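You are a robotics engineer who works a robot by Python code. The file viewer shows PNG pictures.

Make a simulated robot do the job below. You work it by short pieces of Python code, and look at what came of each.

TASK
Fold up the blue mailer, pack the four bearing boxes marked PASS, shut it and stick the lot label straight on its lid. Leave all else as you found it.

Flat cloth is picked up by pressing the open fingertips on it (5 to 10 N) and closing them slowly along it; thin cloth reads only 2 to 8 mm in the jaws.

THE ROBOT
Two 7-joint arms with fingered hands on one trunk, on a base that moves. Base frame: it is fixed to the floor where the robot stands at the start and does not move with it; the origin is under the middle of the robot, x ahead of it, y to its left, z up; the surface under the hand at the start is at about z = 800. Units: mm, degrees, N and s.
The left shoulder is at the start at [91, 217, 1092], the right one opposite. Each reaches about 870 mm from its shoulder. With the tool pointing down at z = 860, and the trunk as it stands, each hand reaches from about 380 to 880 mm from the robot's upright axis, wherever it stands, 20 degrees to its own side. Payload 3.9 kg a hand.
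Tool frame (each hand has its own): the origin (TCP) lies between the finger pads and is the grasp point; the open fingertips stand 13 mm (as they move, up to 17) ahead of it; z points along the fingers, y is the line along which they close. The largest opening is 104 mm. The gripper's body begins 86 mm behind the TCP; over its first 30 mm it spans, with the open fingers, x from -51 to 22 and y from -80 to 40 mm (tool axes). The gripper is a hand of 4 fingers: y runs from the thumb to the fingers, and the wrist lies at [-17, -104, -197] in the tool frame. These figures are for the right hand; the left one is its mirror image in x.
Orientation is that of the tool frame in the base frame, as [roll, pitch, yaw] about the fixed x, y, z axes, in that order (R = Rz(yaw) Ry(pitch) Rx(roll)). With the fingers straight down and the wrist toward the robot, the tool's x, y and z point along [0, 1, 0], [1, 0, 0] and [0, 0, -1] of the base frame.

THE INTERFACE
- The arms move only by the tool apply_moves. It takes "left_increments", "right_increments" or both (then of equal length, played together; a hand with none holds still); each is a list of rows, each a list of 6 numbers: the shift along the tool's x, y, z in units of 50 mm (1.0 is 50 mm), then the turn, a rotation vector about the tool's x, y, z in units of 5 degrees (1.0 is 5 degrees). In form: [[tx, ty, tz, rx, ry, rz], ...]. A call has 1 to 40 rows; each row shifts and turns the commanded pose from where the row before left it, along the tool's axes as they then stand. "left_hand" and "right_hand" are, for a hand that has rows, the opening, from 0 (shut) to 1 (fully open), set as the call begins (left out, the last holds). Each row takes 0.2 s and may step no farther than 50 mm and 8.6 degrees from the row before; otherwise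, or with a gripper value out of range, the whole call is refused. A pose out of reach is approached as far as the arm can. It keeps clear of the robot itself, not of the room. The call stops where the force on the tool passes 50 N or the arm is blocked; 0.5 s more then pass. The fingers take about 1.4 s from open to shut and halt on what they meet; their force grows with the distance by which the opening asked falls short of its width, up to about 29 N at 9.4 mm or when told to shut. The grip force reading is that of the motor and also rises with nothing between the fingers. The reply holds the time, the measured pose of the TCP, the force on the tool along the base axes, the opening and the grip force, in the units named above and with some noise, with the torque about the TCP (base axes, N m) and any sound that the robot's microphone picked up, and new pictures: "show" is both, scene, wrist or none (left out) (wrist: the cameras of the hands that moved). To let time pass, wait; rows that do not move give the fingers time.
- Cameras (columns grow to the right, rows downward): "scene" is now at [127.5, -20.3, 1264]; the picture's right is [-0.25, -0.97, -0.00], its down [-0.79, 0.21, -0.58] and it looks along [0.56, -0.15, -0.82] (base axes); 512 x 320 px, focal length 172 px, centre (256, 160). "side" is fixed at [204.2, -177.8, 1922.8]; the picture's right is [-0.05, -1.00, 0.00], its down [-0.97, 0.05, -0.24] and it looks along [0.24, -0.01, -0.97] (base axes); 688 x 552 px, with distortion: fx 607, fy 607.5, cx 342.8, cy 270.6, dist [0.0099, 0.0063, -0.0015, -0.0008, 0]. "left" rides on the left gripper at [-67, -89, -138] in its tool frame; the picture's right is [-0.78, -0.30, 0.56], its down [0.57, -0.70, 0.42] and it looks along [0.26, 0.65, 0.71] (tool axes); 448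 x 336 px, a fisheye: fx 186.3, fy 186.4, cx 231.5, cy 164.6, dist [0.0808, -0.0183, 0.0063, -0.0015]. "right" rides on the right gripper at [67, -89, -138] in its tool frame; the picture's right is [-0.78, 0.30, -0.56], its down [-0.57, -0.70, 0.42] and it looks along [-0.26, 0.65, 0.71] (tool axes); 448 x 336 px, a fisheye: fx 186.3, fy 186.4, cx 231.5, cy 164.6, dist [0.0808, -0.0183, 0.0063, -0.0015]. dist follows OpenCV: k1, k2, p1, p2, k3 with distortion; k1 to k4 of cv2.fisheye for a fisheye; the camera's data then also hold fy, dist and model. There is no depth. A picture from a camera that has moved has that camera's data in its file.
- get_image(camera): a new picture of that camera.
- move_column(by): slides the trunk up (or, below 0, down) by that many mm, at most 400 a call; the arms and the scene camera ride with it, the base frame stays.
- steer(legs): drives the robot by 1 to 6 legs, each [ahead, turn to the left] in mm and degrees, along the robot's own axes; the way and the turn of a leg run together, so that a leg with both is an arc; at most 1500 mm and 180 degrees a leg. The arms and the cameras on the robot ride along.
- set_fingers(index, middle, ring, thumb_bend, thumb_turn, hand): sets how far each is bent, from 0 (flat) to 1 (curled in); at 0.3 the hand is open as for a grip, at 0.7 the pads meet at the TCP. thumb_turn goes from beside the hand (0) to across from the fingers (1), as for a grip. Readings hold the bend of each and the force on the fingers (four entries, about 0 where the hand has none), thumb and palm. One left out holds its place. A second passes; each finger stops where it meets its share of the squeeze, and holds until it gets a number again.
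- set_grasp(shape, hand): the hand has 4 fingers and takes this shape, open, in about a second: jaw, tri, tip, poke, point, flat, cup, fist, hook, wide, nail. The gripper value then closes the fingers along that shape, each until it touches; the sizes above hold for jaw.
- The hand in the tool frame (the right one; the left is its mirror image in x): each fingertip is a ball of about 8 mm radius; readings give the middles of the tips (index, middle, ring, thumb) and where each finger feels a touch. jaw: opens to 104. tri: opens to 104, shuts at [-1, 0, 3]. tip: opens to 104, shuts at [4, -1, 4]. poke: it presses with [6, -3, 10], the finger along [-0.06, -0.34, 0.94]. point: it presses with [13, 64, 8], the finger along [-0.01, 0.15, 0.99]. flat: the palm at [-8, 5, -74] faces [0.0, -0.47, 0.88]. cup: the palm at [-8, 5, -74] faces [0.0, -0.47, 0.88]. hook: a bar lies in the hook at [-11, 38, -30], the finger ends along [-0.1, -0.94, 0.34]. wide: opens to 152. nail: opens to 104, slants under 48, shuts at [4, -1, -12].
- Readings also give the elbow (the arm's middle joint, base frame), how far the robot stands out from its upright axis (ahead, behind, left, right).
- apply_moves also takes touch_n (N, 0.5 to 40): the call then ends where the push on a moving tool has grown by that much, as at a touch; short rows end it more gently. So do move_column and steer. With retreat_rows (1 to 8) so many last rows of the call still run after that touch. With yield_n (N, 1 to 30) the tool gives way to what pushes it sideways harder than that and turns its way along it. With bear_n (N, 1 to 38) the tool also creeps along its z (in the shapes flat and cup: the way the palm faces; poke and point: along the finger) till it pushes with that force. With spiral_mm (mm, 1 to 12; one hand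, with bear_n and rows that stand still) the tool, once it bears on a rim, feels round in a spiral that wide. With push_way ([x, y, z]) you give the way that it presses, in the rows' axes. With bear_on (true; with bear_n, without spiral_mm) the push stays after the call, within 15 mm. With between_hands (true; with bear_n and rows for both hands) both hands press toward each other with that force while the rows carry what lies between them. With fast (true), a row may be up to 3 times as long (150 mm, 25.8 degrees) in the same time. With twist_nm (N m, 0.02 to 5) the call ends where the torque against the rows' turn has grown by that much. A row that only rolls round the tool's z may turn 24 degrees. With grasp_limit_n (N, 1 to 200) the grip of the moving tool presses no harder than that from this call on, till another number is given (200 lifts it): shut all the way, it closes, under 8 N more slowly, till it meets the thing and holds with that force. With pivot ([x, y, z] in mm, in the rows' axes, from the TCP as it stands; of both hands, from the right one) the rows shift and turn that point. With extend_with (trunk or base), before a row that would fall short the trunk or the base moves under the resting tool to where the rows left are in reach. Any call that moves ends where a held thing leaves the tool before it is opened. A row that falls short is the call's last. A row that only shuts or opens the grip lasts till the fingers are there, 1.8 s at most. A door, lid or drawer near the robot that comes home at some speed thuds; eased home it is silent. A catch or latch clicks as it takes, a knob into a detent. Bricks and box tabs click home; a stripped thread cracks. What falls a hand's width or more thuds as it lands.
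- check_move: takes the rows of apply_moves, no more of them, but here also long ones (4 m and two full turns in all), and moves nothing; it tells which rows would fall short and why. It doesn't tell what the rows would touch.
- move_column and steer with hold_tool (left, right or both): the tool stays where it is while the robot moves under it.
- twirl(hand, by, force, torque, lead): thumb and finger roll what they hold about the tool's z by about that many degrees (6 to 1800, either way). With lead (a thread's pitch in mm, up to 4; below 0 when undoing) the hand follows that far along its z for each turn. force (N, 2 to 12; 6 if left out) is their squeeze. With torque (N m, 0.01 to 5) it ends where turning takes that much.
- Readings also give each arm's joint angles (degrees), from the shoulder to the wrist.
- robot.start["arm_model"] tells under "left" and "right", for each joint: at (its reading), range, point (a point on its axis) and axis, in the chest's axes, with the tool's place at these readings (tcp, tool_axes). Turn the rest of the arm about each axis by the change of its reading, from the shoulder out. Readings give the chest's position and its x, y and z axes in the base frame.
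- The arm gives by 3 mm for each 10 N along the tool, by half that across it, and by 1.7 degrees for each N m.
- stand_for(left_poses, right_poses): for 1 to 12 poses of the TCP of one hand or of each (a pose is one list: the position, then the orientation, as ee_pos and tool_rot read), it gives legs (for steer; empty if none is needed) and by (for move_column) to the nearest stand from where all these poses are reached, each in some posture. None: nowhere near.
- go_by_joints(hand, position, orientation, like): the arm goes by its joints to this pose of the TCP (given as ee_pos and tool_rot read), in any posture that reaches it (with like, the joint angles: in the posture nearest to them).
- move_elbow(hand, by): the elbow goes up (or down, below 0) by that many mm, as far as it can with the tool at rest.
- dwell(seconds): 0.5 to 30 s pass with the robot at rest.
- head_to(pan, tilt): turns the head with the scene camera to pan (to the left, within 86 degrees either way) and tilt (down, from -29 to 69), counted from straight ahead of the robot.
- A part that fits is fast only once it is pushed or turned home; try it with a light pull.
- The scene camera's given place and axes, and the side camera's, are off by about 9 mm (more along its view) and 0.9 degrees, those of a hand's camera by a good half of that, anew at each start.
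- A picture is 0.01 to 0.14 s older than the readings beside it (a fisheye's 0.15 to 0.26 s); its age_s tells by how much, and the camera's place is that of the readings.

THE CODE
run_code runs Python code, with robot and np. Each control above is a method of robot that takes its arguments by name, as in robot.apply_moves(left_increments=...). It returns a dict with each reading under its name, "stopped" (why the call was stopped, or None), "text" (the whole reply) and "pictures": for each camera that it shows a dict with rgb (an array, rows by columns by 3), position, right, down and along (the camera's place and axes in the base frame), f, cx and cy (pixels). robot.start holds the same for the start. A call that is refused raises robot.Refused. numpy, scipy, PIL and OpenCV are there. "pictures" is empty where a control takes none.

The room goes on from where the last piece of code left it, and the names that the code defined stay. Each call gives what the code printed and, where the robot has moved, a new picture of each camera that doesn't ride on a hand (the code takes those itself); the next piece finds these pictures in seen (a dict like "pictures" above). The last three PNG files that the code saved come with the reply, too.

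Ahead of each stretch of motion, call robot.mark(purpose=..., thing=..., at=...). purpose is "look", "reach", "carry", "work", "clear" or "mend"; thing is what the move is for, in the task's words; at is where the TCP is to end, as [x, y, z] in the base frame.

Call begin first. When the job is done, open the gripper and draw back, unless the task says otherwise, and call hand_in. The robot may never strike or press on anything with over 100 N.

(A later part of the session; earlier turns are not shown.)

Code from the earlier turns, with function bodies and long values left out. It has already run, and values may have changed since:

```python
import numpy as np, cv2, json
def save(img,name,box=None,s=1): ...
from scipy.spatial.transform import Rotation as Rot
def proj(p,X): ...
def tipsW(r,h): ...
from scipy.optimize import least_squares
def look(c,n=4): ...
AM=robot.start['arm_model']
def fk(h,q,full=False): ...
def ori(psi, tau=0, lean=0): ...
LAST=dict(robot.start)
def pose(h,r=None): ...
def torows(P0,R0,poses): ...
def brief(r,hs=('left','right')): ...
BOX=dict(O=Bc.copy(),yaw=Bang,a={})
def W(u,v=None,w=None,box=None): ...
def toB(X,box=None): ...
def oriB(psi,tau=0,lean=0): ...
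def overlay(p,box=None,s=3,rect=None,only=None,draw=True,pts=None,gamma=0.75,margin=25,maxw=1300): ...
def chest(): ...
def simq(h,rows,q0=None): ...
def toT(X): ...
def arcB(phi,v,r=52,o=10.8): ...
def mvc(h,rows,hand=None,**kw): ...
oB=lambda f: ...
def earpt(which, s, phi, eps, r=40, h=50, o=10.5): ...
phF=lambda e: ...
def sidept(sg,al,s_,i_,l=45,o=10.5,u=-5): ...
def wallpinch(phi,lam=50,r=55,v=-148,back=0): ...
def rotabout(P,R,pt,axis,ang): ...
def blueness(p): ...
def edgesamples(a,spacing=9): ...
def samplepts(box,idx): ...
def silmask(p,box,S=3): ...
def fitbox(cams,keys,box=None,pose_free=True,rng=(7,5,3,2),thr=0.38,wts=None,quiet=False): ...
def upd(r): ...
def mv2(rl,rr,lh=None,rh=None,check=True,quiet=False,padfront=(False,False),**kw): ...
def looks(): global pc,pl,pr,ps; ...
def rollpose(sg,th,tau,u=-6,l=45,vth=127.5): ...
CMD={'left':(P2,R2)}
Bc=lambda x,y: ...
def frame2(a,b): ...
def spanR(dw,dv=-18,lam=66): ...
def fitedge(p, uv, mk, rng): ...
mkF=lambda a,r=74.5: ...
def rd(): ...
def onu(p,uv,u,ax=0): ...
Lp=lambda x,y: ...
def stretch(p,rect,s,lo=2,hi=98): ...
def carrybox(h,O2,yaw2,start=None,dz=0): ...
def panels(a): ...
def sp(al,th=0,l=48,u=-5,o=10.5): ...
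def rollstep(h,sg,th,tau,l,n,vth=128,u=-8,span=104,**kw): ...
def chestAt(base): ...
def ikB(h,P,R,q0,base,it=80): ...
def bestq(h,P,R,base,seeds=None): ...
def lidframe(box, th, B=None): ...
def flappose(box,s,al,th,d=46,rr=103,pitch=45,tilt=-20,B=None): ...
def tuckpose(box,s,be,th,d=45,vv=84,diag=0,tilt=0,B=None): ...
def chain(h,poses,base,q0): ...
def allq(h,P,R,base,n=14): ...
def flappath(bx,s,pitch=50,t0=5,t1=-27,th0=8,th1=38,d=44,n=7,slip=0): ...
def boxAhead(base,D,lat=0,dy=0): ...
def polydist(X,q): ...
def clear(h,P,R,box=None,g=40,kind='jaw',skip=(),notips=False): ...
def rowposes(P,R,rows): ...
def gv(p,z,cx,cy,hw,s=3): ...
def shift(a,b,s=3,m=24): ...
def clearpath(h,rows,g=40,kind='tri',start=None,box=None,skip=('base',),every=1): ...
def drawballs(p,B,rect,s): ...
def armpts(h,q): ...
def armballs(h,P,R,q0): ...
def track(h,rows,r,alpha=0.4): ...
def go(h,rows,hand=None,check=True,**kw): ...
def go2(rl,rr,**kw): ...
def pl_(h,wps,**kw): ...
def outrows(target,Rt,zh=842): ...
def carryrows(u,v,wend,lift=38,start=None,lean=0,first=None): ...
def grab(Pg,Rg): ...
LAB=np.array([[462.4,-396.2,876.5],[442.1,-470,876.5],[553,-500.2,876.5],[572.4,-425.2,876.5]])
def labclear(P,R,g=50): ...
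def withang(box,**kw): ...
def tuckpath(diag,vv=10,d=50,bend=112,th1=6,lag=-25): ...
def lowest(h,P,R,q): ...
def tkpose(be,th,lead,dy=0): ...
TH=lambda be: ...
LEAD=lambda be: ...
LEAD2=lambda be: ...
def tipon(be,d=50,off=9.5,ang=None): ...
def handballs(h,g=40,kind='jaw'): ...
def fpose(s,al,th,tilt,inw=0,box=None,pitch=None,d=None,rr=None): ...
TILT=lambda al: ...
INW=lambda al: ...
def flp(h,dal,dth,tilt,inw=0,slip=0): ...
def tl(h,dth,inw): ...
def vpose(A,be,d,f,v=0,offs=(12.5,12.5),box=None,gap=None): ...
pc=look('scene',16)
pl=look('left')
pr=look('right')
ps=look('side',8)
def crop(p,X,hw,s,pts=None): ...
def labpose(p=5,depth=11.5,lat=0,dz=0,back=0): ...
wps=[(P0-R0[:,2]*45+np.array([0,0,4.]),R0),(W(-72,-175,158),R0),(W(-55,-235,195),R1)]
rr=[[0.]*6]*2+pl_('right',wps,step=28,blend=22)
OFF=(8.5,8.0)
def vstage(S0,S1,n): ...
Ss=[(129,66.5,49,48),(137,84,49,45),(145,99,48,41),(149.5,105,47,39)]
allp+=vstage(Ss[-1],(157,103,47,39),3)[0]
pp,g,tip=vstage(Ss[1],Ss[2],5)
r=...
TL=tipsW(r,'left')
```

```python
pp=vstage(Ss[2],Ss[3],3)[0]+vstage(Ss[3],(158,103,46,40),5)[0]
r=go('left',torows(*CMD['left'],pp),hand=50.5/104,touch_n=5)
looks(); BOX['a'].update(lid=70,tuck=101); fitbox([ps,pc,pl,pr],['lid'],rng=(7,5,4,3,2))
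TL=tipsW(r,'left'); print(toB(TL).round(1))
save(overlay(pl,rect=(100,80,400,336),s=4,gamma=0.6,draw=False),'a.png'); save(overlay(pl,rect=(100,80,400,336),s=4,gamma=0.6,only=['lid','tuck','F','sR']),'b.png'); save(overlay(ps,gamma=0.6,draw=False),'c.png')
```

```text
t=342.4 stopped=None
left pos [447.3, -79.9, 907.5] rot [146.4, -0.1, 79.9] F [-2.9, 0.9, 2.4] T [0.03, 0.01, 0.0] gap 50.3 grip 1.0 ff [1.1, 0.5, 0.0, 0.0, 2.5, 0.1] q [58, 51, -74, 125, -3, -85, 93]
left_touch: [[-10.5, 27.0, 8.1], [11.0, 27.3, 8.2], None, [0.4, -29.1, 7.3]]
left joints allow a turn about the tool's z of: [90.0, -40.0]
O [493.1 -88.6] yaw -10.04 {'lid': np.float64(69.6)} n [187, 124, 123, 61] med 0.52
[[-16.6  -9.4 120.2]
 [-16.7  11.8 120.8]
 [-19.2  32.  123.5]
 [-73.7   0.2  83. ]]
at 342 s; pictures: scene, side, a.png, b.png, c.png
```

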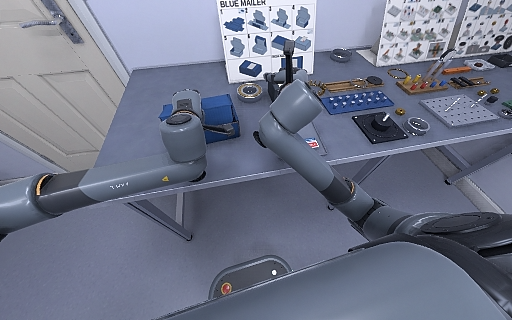

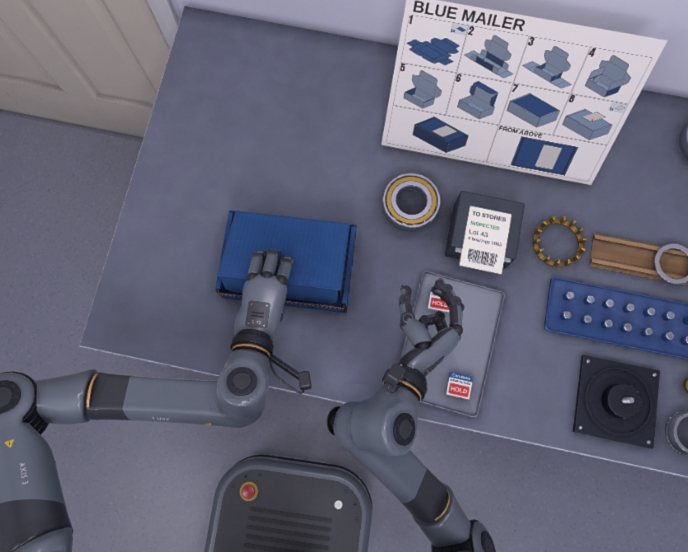

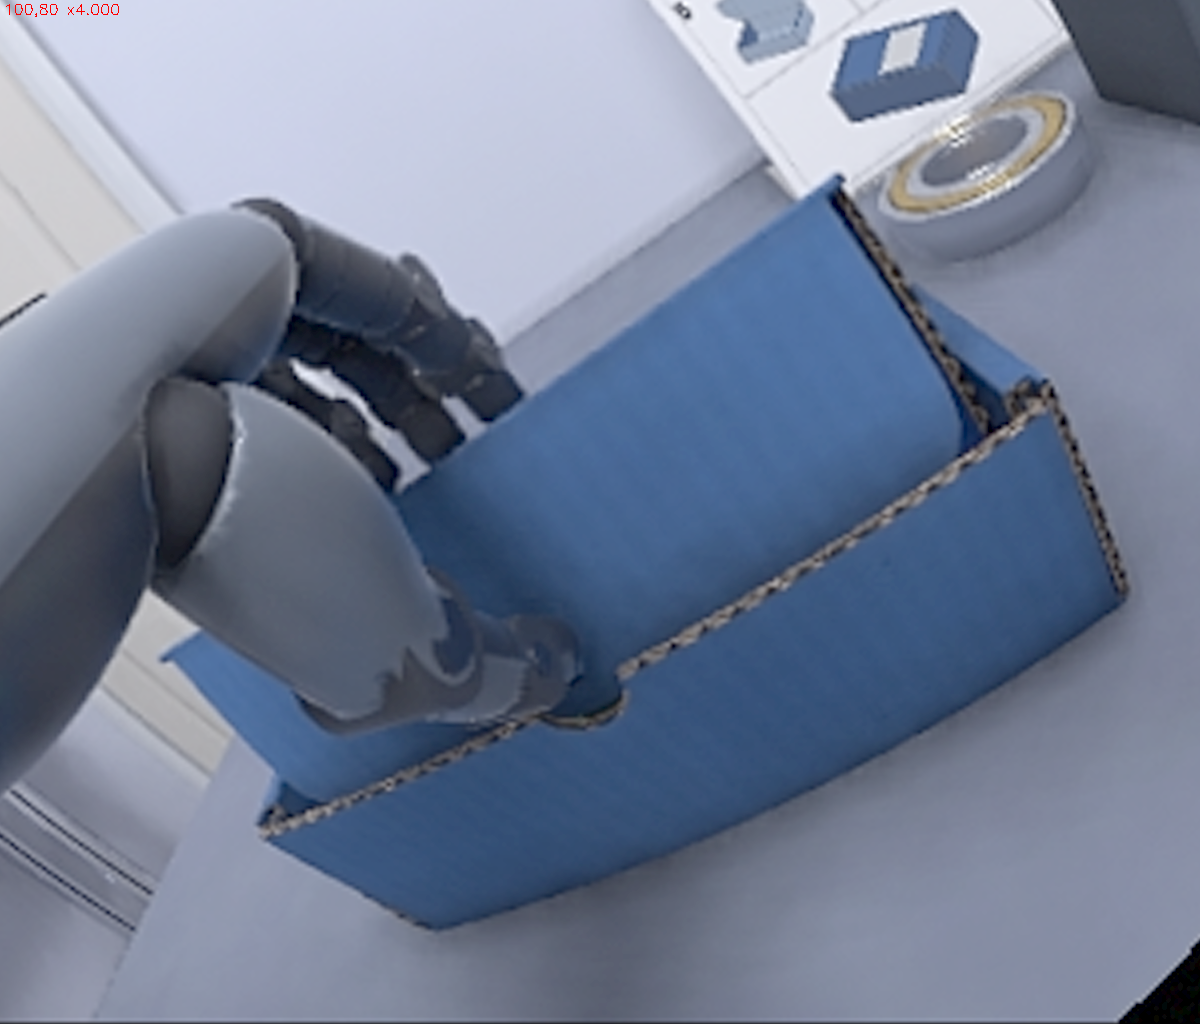

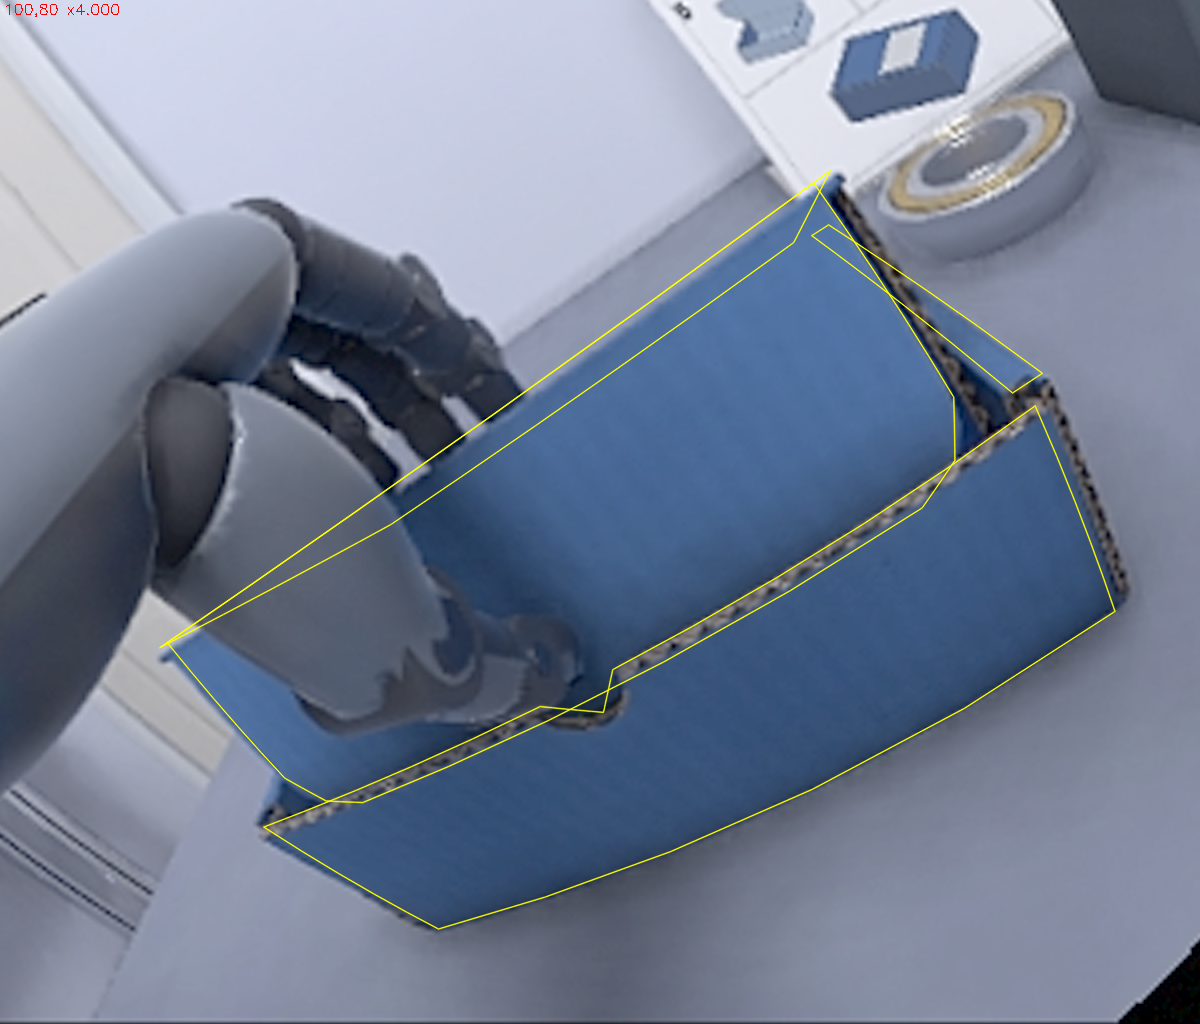

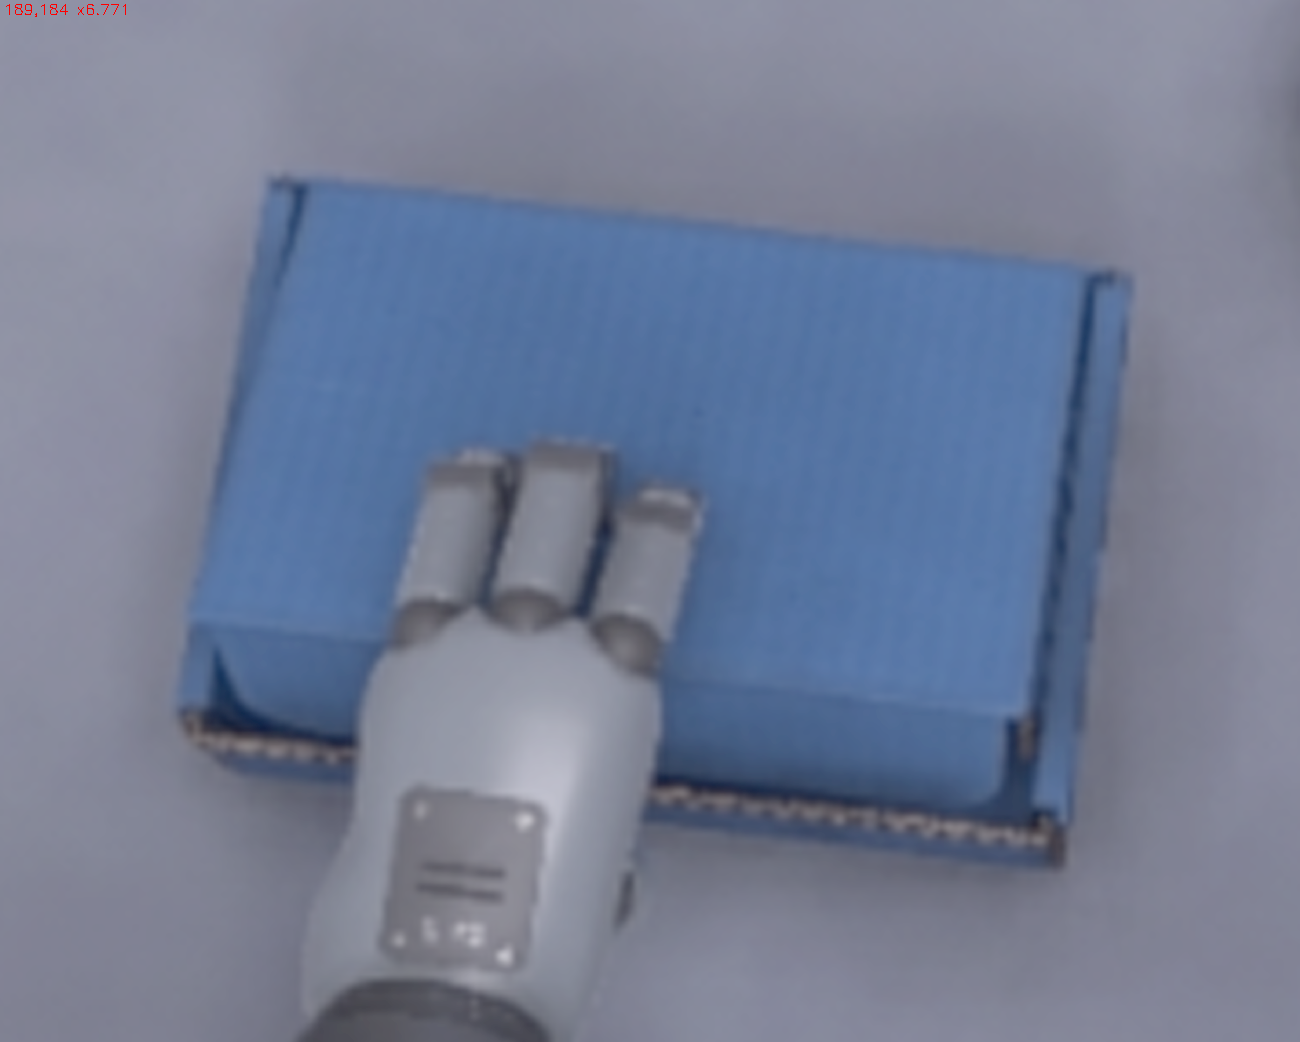

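```python
H=lidframe(BOX,0)[0]; ft=np.array([0,33.0,3.8]); P,R=CMD['left']; f0=toB(P+R@ft); rel=f0-H; rho=np.hypot(rel[0],rel[2]); ph=np.degrees(np.arctan2(rel[2],rel[0])); print(f0.round(1),rho,ph)
def lidpush(dA,tau):
    a=np.radians(ph+dA); X=H+rho*np.array([np.cos(a),0,np.sin(a)]); X[1]=f0[1]; R=ori(BOX['yaw'],tau); return W(X)-R@ft,R
sched=[(0.4,30),(1.2,24),(2.4,18),(4,13),(6,9),(8.3,6),(10.6,4),(13,2),(15.3,1),(17.5,0),(19.3,0),(20.8,0),(22,0),(23.2,0),(24.4,0),(25.6,0),(26.8,0)]
pp=[lidpush(*s) for s in sched]
print([toB(p+R_@np.array([0,-33,3])).round()[[0,2]].tolist() for p,R_ in pp])
robot.mark(purpose='work',thing='lid of the blue mailer',at=[float(x) for x in lidpush(23,0)[0]])
r=go('left',torows(*CMD['left'],pp),touch_n=7)
looks(); BOX['a'].update(lid=92.5,tuck=87); fitbox([ps,pc],['B'],rng=(5,4,3,2)); BOX['a']['lid']=180-BOX['a']['B']
TL=tipsW(r,'left'); print(toB(TL).round(1)); P,R=pose('left'); print(toB(P+np.array([x for x in LAST['left_touch'] if x is not None])@R.T).round(1))
save(overlay(pl,rect=(0,0,448,336),s=2.8,gamma=0.6,draw=False),'a.png'); save(overlay(pr,rect=(100,220,400,336),s=4.2,gamma=0.6,draw=False),'b.png'); save(overlay(ps,gamma=0.6,draw=False),'c.png')
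```

```text
[-17.2   1.4 120.6] 105.13777169950883 153.9631362764582
[[-75.0, 88.0], [-79.0, 92.0], [-82.0, 97.0], [-85.0, 100.0], [-87.0, 101.0], [-89.0, 100.0], [-90.0, 99.0], [-91.0, 97.0], [-92.0, 94.0], [-93.0, 91.0], [-93.0, 88.0], [-93.0, 85.0], [-94.0, 83.0], [-94.0, 80.0], [-94.0, 78.0], [-94.0, 76.0], [-94.0, 74.0]]
t=343.8 stopped=stopped in row 5 (left hand): the held thing left the tool; the commanded pose is now the measured one
left pos [444.7, -78.8, 912.2] rot [160.3, -0.2, 80.1] F [-0.2, 0.1, -0.2] T [-0.04, -0.01, 0.02] gap 50.5 grip 0.1 ff [0.0, 0.0, 0.1, 0.0, 0.1, 0.0] q [61, 50, -67, 125, 18, -87, 87]
left joints allow a turn about the tool's z of: [250.0, -80.0]
stopped in row 5 (left hand): the held thing left the tool; the commanded pose is now the measured one
O [492.2 -88.7] yaw -9.89 {'B': np.float64(86.3)} n [178, 96] med 0.42
[[-15.7  -8.4 117.2]
 [-17.5  13.  117.4]
 [-17.5  33.  121.1]
 [-78.6   1.4  96.2]]
Traceback (most recent call last):
  File "code166", line 11, in <module>
    TL=tipsW(r,'left'); print(toB(TL).round(1)); P,R=pose('left'); print(toB(P+np.array([x for x in LAST['left_touch'] if x is not None])@R.T).round(1))
                                                                                                    ~~~~^^^^^^^^^^^^^^
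KeyError: 'left_touch'
at 344 s; pictures: scene, side
```

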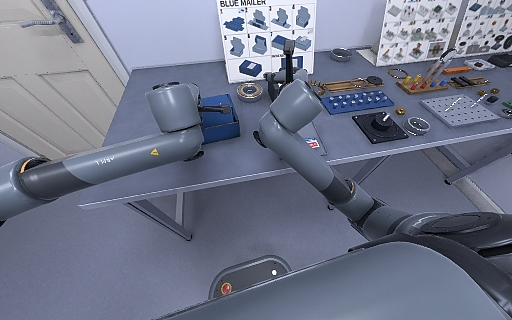

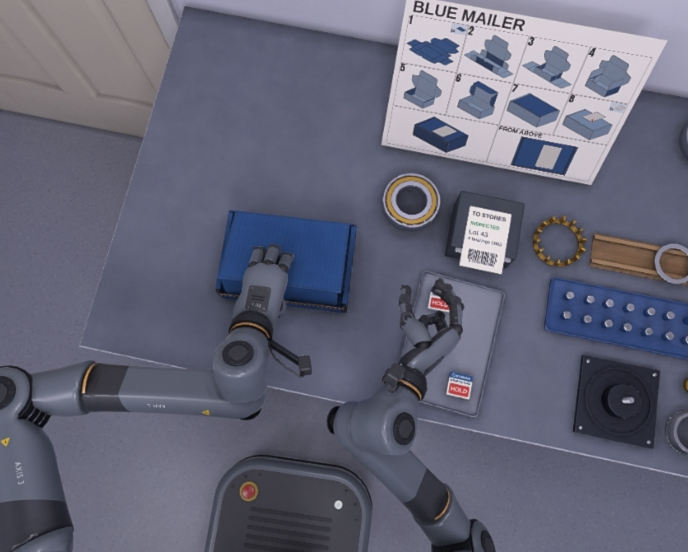

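```python
save(overlay(pl,rect=(100,80,400,336),s=4,gamma=0.6,draw=False),'a.png')
pp=[lidpush(*s) for s in [(2.8,16)]+sched[3:]]
r=go('left',torows(*CMD['left'],pp),touch_n=7)
looks(); fitbox([ps,pc],['B'],rng=(5,4,3,2)); BOX['a']['lid']=180-BOX['a']['B']
TL=tipsW(r,'left'); print(toB(TL).round(1)); P,R=pose('left')
if 'left_touch' in LAST: print(toB(P+np.array([x for x in LAST['left_touch'] if x is not None])@R.T).round(1))
save(overlay(pl,rect=(0,0,448,336),s=2.8,gamma=0.6,draw=False),'b.png'); save(overlay(pr,rect=(100,220,400,336),s=4.2,gamma=0.6,draw=False),'c.png')
```

```text
t=347.4 stopped=stopped in row 15 (left hand): the force on the tool changed by as much as was asked; the commanded pose now lies on the row's line, as far along as the tool got
left pos [432.6, -78.7, 887.7] rot [179.8, 0.3, 80.2] F [-1.0, 0.5, 2.6] T [0.02, -0.08, 0.02] gap 50.9 grip 0.1 ff [1.8, 1.2, 0.0, 0.1, 0.0, 0.1] q [63, 47, -61, 119, 42, -90, 80]
left_touch: [[-14.9, 35.3, 12.9], [13.0, 33.1, 13.5], None, None]
left joints allow a turn about the tool's z of: [230.0, -100.0]
stopped in row 15 (left hand): the force on the tool changed by as much as was asked; the commanded pose now lies on the row's line, as far along as the tool got
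O [491.6 -88.9] yaw -9.69 {'B': np.float64(86.2)} n [176, 120] med 0.6
[[-26.6  -9.9  81.5]
 [-25.2  10.5  80.7]
 [-26.9  31.5  85.3]
 [-92.9  -0.1  82.6]]
[[-24.6 -14.9  72.7]
 [-26.7  13.   71.9]]
at 347 s; pictures: scene, side, a.png, b.png, c.png
```

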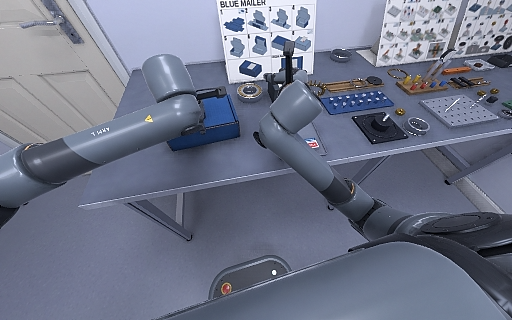

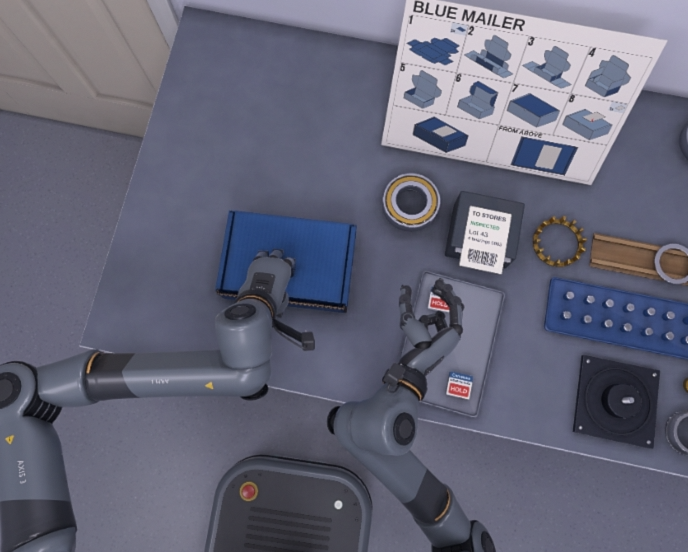

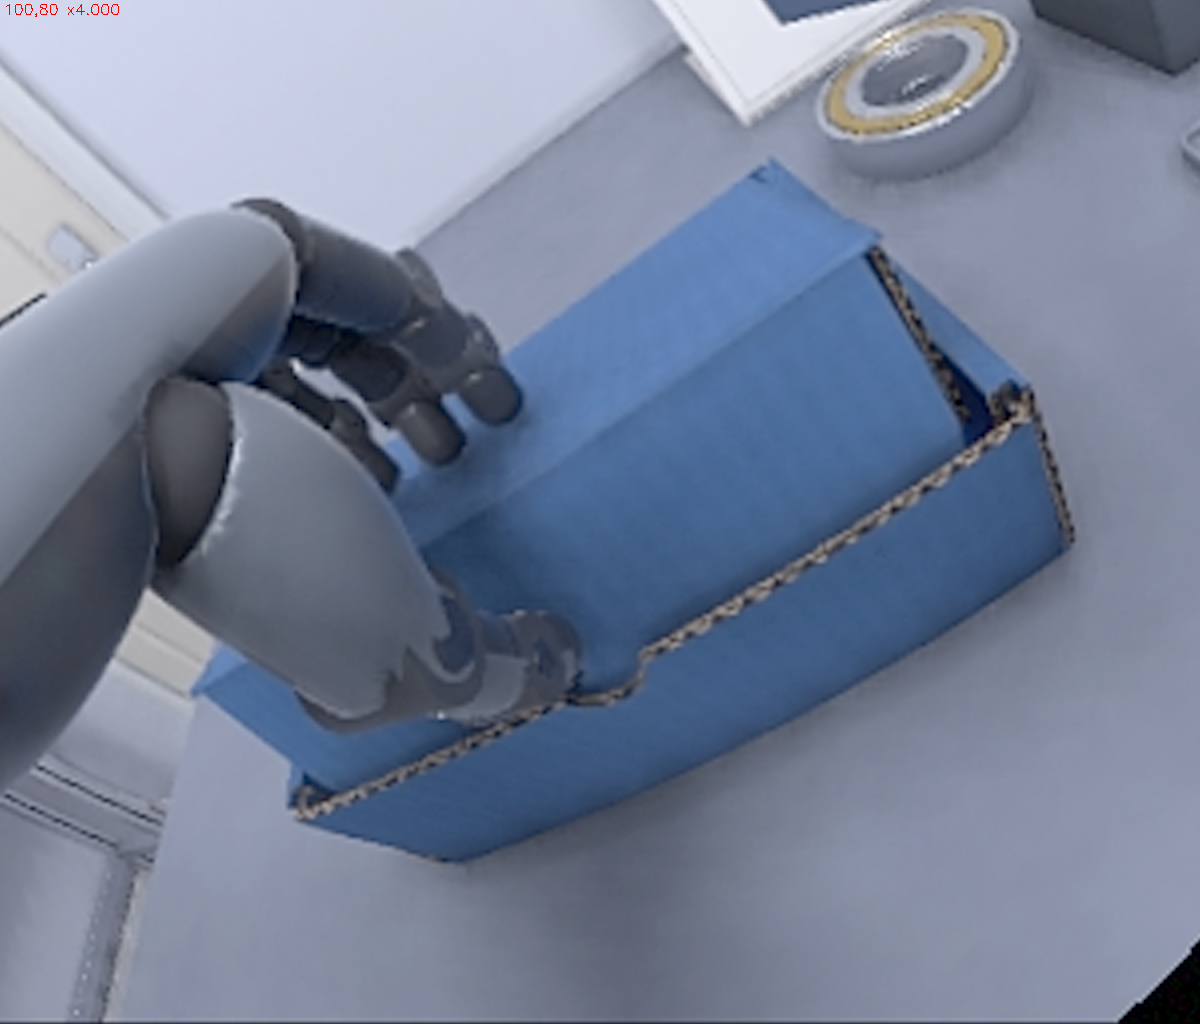

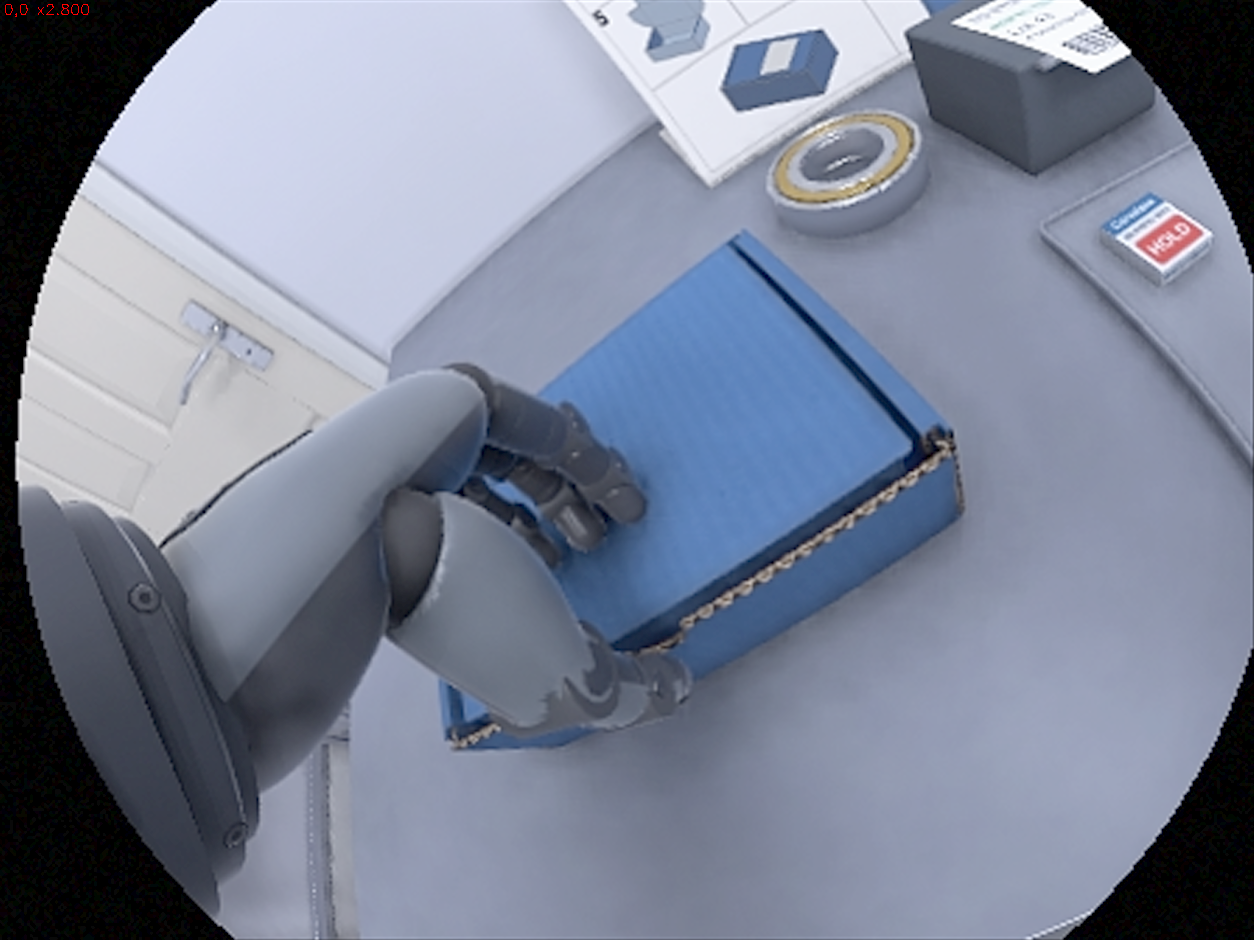

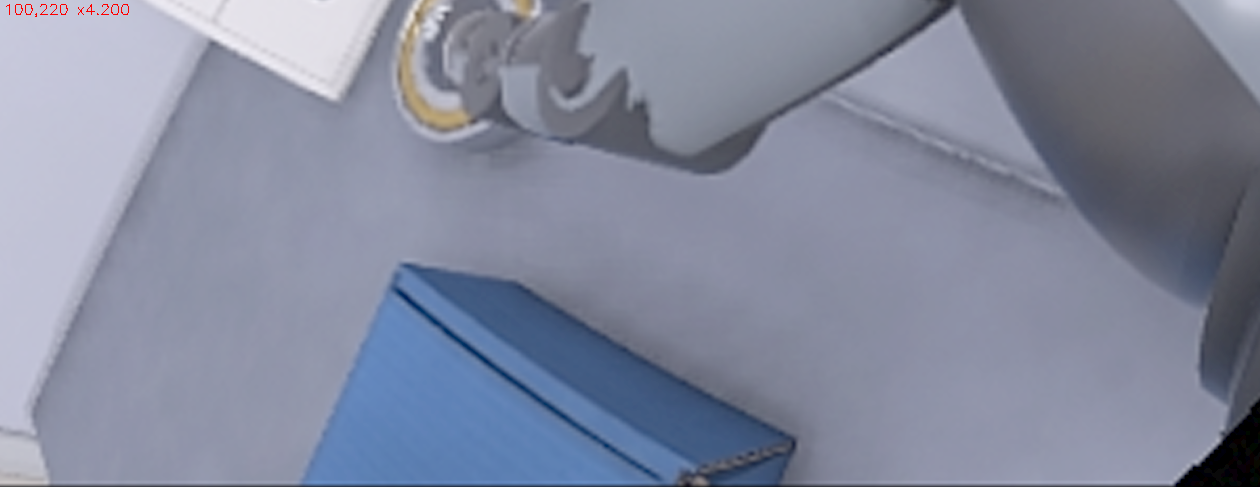

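```python
P,R=CMD['left']; Rs=oriB(-78,0); Ps=W(15,85,140)
rows=pl_('left',[(P+np.array([0,0,28.]),R),(Ps,Rs)],step=26,astep=7.5,blend=20); print(len(rows),simq('left',rows))
robot.mark(purpose='clear',thing='lid of the blue mailer',at=[float(x) for x in Ps])
r=go('left',rows,hand=0.26)
looks(); BOX['a'].update(lid=94,tuck=86); fitbox([ps,pc,pl],['B'],rng=(5,4,3,2))
save(overlay(pl,rect=(0,0,448,336),s=2.8,gamma=0.6,draw=False),'a.png'); save(overlay(pr,rect=(100,220,400,336),s=4.2,gamma=0.6,draw=False),'b.png'); save(overlay(pc,gamma=0.6,draw=False),'c.png')
```

```text
14 ([(23, 0), (23, 0), (23, 0), (24, 0), (25, 0), (27, 0), (30, 0), (33, 0), (37, 0), (41, 0), (46, 0), (44, 0), (40, 0), (39, 0)], array([ 69.,  53., -46.,  85., 103., -76., -34.]))
t=350.5 stopped=None
left pos [519.8, -8.1, 940.8] rot [179.8, 0.2, 2.1] F [0.4, 0.4, 0.2] T [0.02, 0.02, -0.01] gap 26.5 grip 0.2 ff [0.0, 0.1, 0.1, 0.0, 0.0, 0.0] q [67, 52, -42, 85, 101, -78, -34]
left joints allow a turn about the tool's z of: [60.0, -200.0]
O [492.3 -88.8] yaw -9.89 {'B': np.float64(86.3)} n [178, 179, 153] med 0.79
at 350 s; pictures: scene, side, a.png, b.png, c.png
```

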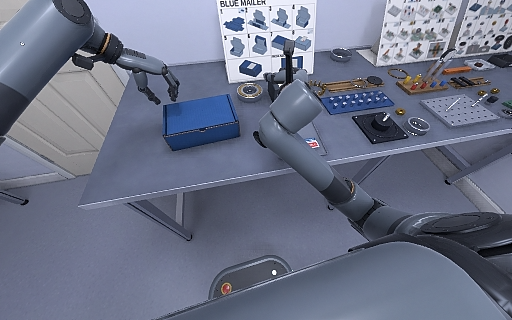

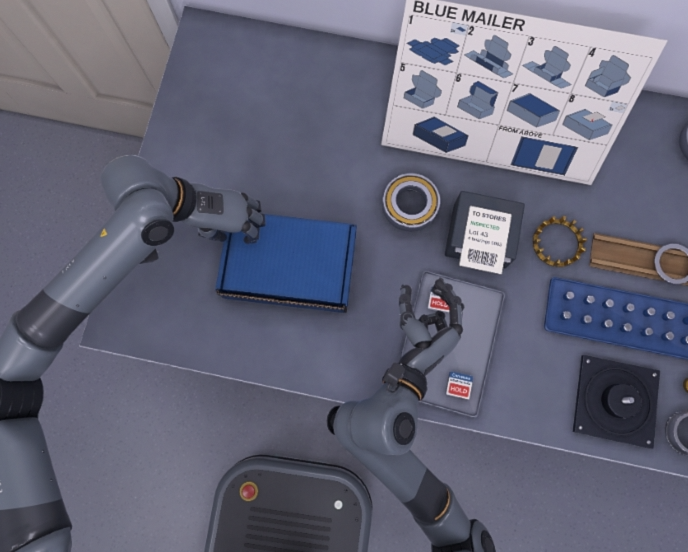

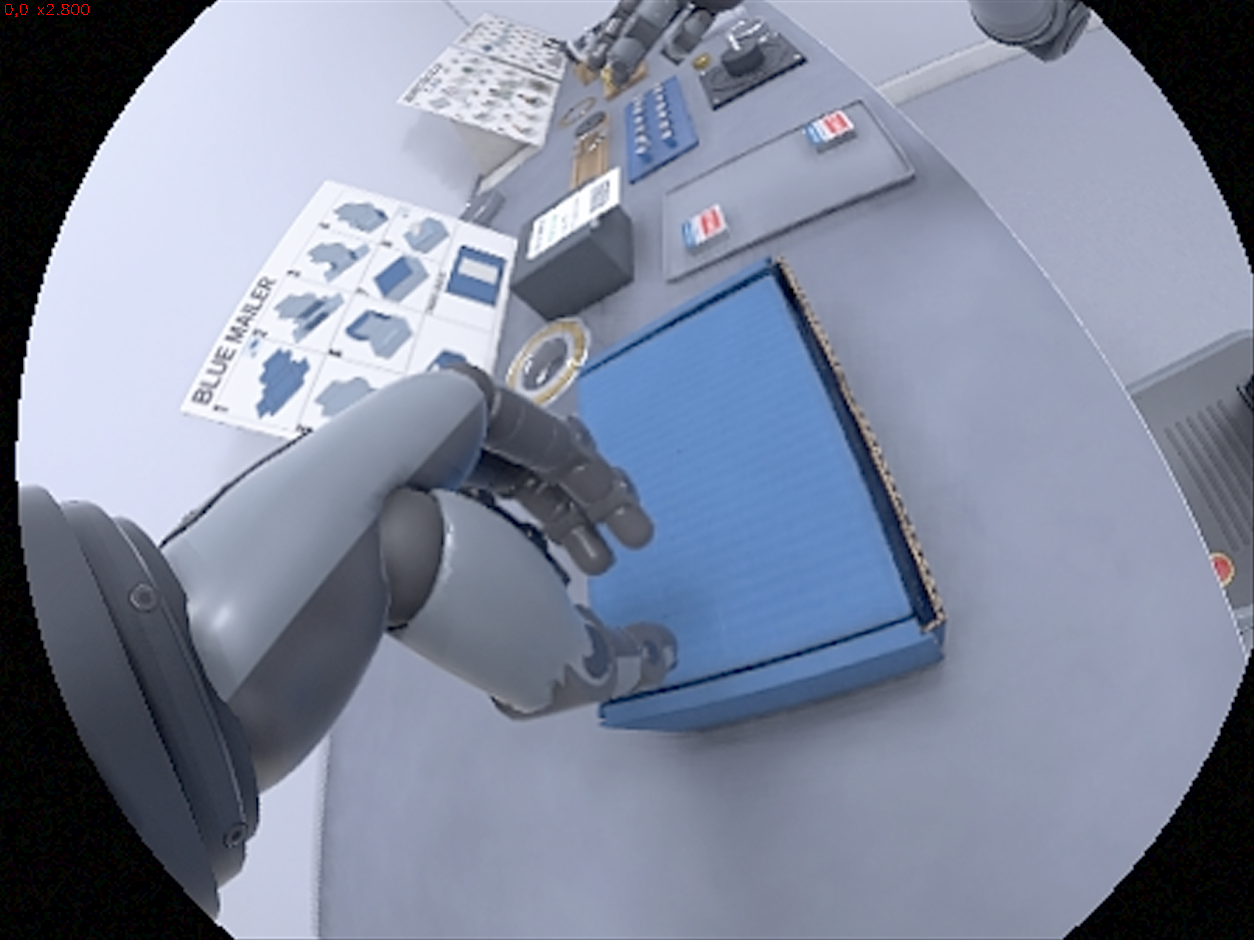

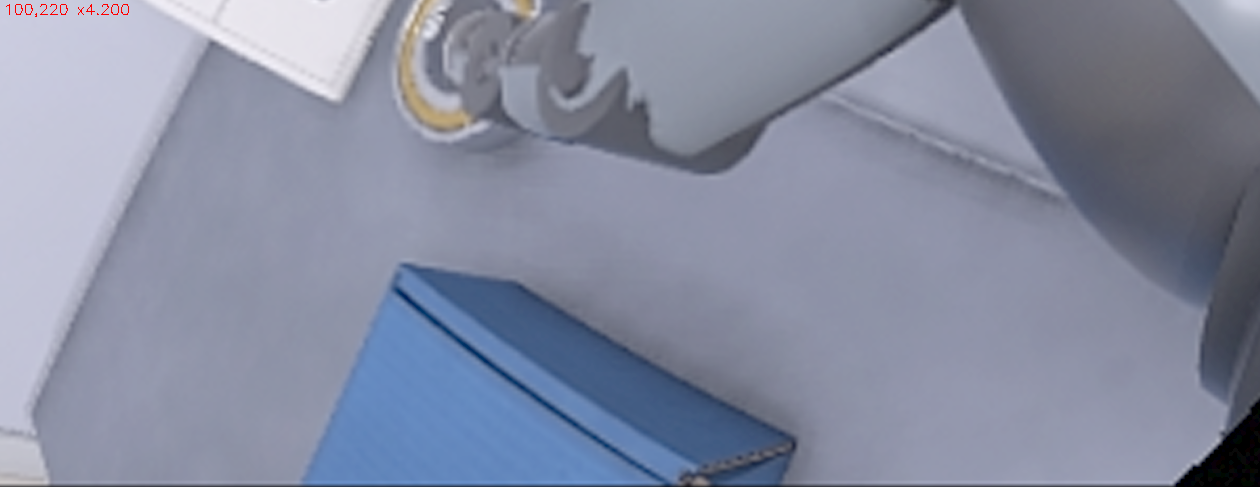

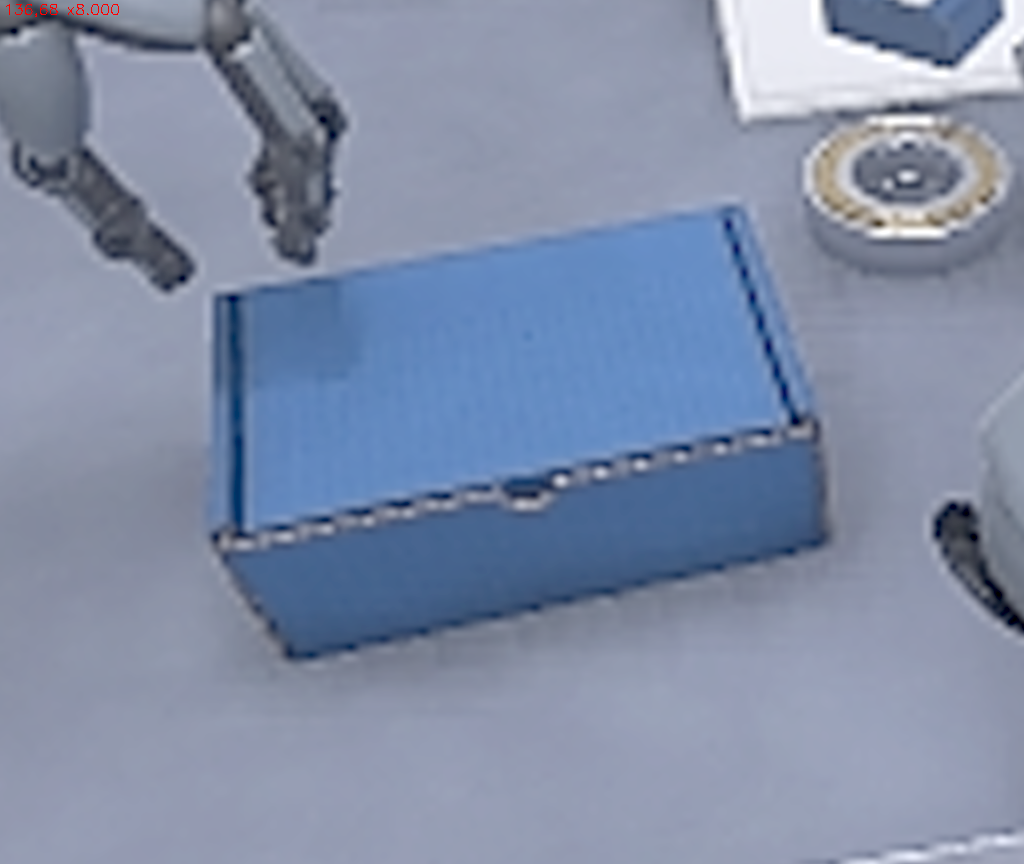

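```python
plRef=look('left',8); psRef=look('side',8)
Ps,Rs=labpose(12,back=65,dz=65); print(Ps.round())
q0=np.array(LAST['right_joint angles']); c,A=chest()
DISP=np.array([[486,-380,877],[456,-495,877],[575,-528,877],[606,-413,877]],float)
for like in ([52,88,-56,116,-125,51,59],[35,75,-35,115,-120,57,52],[33,88,-50,128,33,-56,-104]):
    rg=np.array(AM['right']['range']); like=np.array(like,float)
    def f(qq):
        p,r_=fk('right',qq); return np.r_[(A.T@(Ps-c)-p),Rot.from_matrix(A.T@Rs@r_.T).as_rotvec()*200,(qq-like)*0.02]
    q1=least_squares(f,like,bounds=(rg[:,0],rg[:,1])).x; print(q1.round(),np.abs(q1-q0).max().round())
    o=[]
    for t in np.linspace(0,1,11):
        q=q0+(q1-q0)*t; p,r_=fk('right',q); P=c+A@p; R=A@r_; B=handballs('right',35,'tri'); X=P+B[:,:3]@R.T
        o.append((P.round().astype(int).tolist(),round((X[:,2]-B[:,3]).min()),round((polydist(X,np.vstack([LAB[:2],DISP[2:]]))-B[:,3]).min()),round(clear('right',P,R,None,35,'tri')[0])))
    print(o)
```

```text
[ 397. -418.  942.]
[  56.   95.  -52.  116. -111.   57.   50.] 146.0
[([397, -311, 998], 956, 130, 146), ([413, -282, 1068], 1014, 188, 180), ([415, -235, 1120], 1016, 262, 197), ([407, -181, 1145], 1015, 297, 210), ([397, -131, 1138], 1013, 311, 212), ([391, -101, 1104], 989, 304, 183), ([393, -100, 1052], 955, 287, 149), ([400, -135, 997], 942, 234, 100), ([410, -206, 954], 909, 191, 40), ([412, -304, 933], 878, 105, 67), ([397, -418, 942], 888, 63, 176)]
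[  37.   89.  -30.  115. -114.   64.   47.] 153.0
[([397, -311, 998], 956, 130, 146), ([411, -299, 1065], 1011, 181, 183), ([413, -268, 1118], 1013, 248, 202), ([408, -225, 1146], 1013, 279, 217), ([401, -181, 1145], 1013, 292, 216), ([398, -150, 1117], 995, 293, 179), ([400, -143, 1069], 962, 268, 152), ([407, -169, 1014], 949, 223, 116), ([413, -228, 967], 921, 178, 50), ([412, -315, 940], 884, 98, 79), ([397, -418, 942], 888, 63, 176)]
[  39.   93.  -45.  134.   51.  -62. -110.] 247.0
[([397, -311, 998], 956, 130, 146), ([406, -287, 981], 964, 129, 111), ([407, -277, 960], 939, 126, 88), ([403, -281, 941], 918, 120, 86), ([399, -295, 927], 907, 110, 92), ([396, -317, 920], 907, 97, 83), ([396, -341, 920], 898, 83, 80), ([398, -364, 924], 890, 69, 100), ([400, -385, 931], 881, 60, 116), ([400, -403, 937], 880, 59, 141), ([397, -418, 942], 888, 63, 176)]
at 350 s; pictures: none, as the robot has not moved
```

```python
Ps,Rs=labpose(9,back=55,dz=45); like=np.array([45,86,-55,125,45,-56,-106.])
def f(qq):
    p,r_=fk('right',qq); return np.r_[(A.T@(Ps-c)-p),Rot.from_matrix(A.T@Rs@r_.T).as_rotvec()*200,(qq-like)*0.02]
q1=least_squares(f,like,bounds=(rg[:,0],rg[:,1])).x; print(Ps.round(),q1.round())
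o=[]
for t in np.linspace(0,1,21):
    q=q0+(q1-q0)*t; p,r_=fk('right',q); P=c+A@p; R=A@r_; B=handballs('right',35,'tri'); X=P+B[:,:3]@R.T
    pts,axs=armpts('right',q)
    o.append((round((X[:,2]-B[:,3]).min()),round((polydist(X,np.vstack([LAB[:2],DISP[2:]]))-B[:,3]).min()),round(clear('right',P,R,None,35,'tri')[0]),round(min(pts[5][2],(pts[5]-90*axs[5])[2]))))
o=np.array(o); print(o.min(0))
if o[:,0].min()>850 and o[:,1].min()>35 and o[:,2].min()>50 and o[:,3].min()>880:
    robot.mark(purpose='reach',thing='lot label',at=[float(x) for x in labpose()[0]])
    r=upd(robot.go_by_joints(hand='right',position=[float(x) for x in Ps],orientation=[float(x) for x in Rot.from_matrix(Rs).as_euler('xyz',degrees=True)],like=[float(x) for x in q1]))
    brief(r,('right',)); CMD['right']=((Ps+pose('right')[0])/2,Rs)
    pr=look('right',6); TR=tipsW(r,'right')
    im=overlay(pr,rect=(0,0,448,336),s=2.8,draw=False,pts=TR)
    for q in LAB: uv=proj(pr,q)[0]*2.8; cv2.drawMarker(im,(int(uv[0]),int(uv[1])),(255,0,0),0,9,1)
    save(im,'a.png')
```

```text
[ 407. -421.  922.] [  43.   93.  -55.  133.   42.  -57. -105.]
[859  42  58 971]
t=355.3 stopped=None
right pos [406.7, -420.3, 922.1] rot [-99.0, -0.1, -104.8] F [-0.3, -0.1, 0.2] T [-0.01, 0.0, -0.02] gap 35.6 grip 0.0 ff [0.1, 0.0, 0.0, 0.0, 0.0, 0.1] q [44, 93, -55, 133, 42, -56, -105]
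at 355 s; pictures: scene, side, a.png
```

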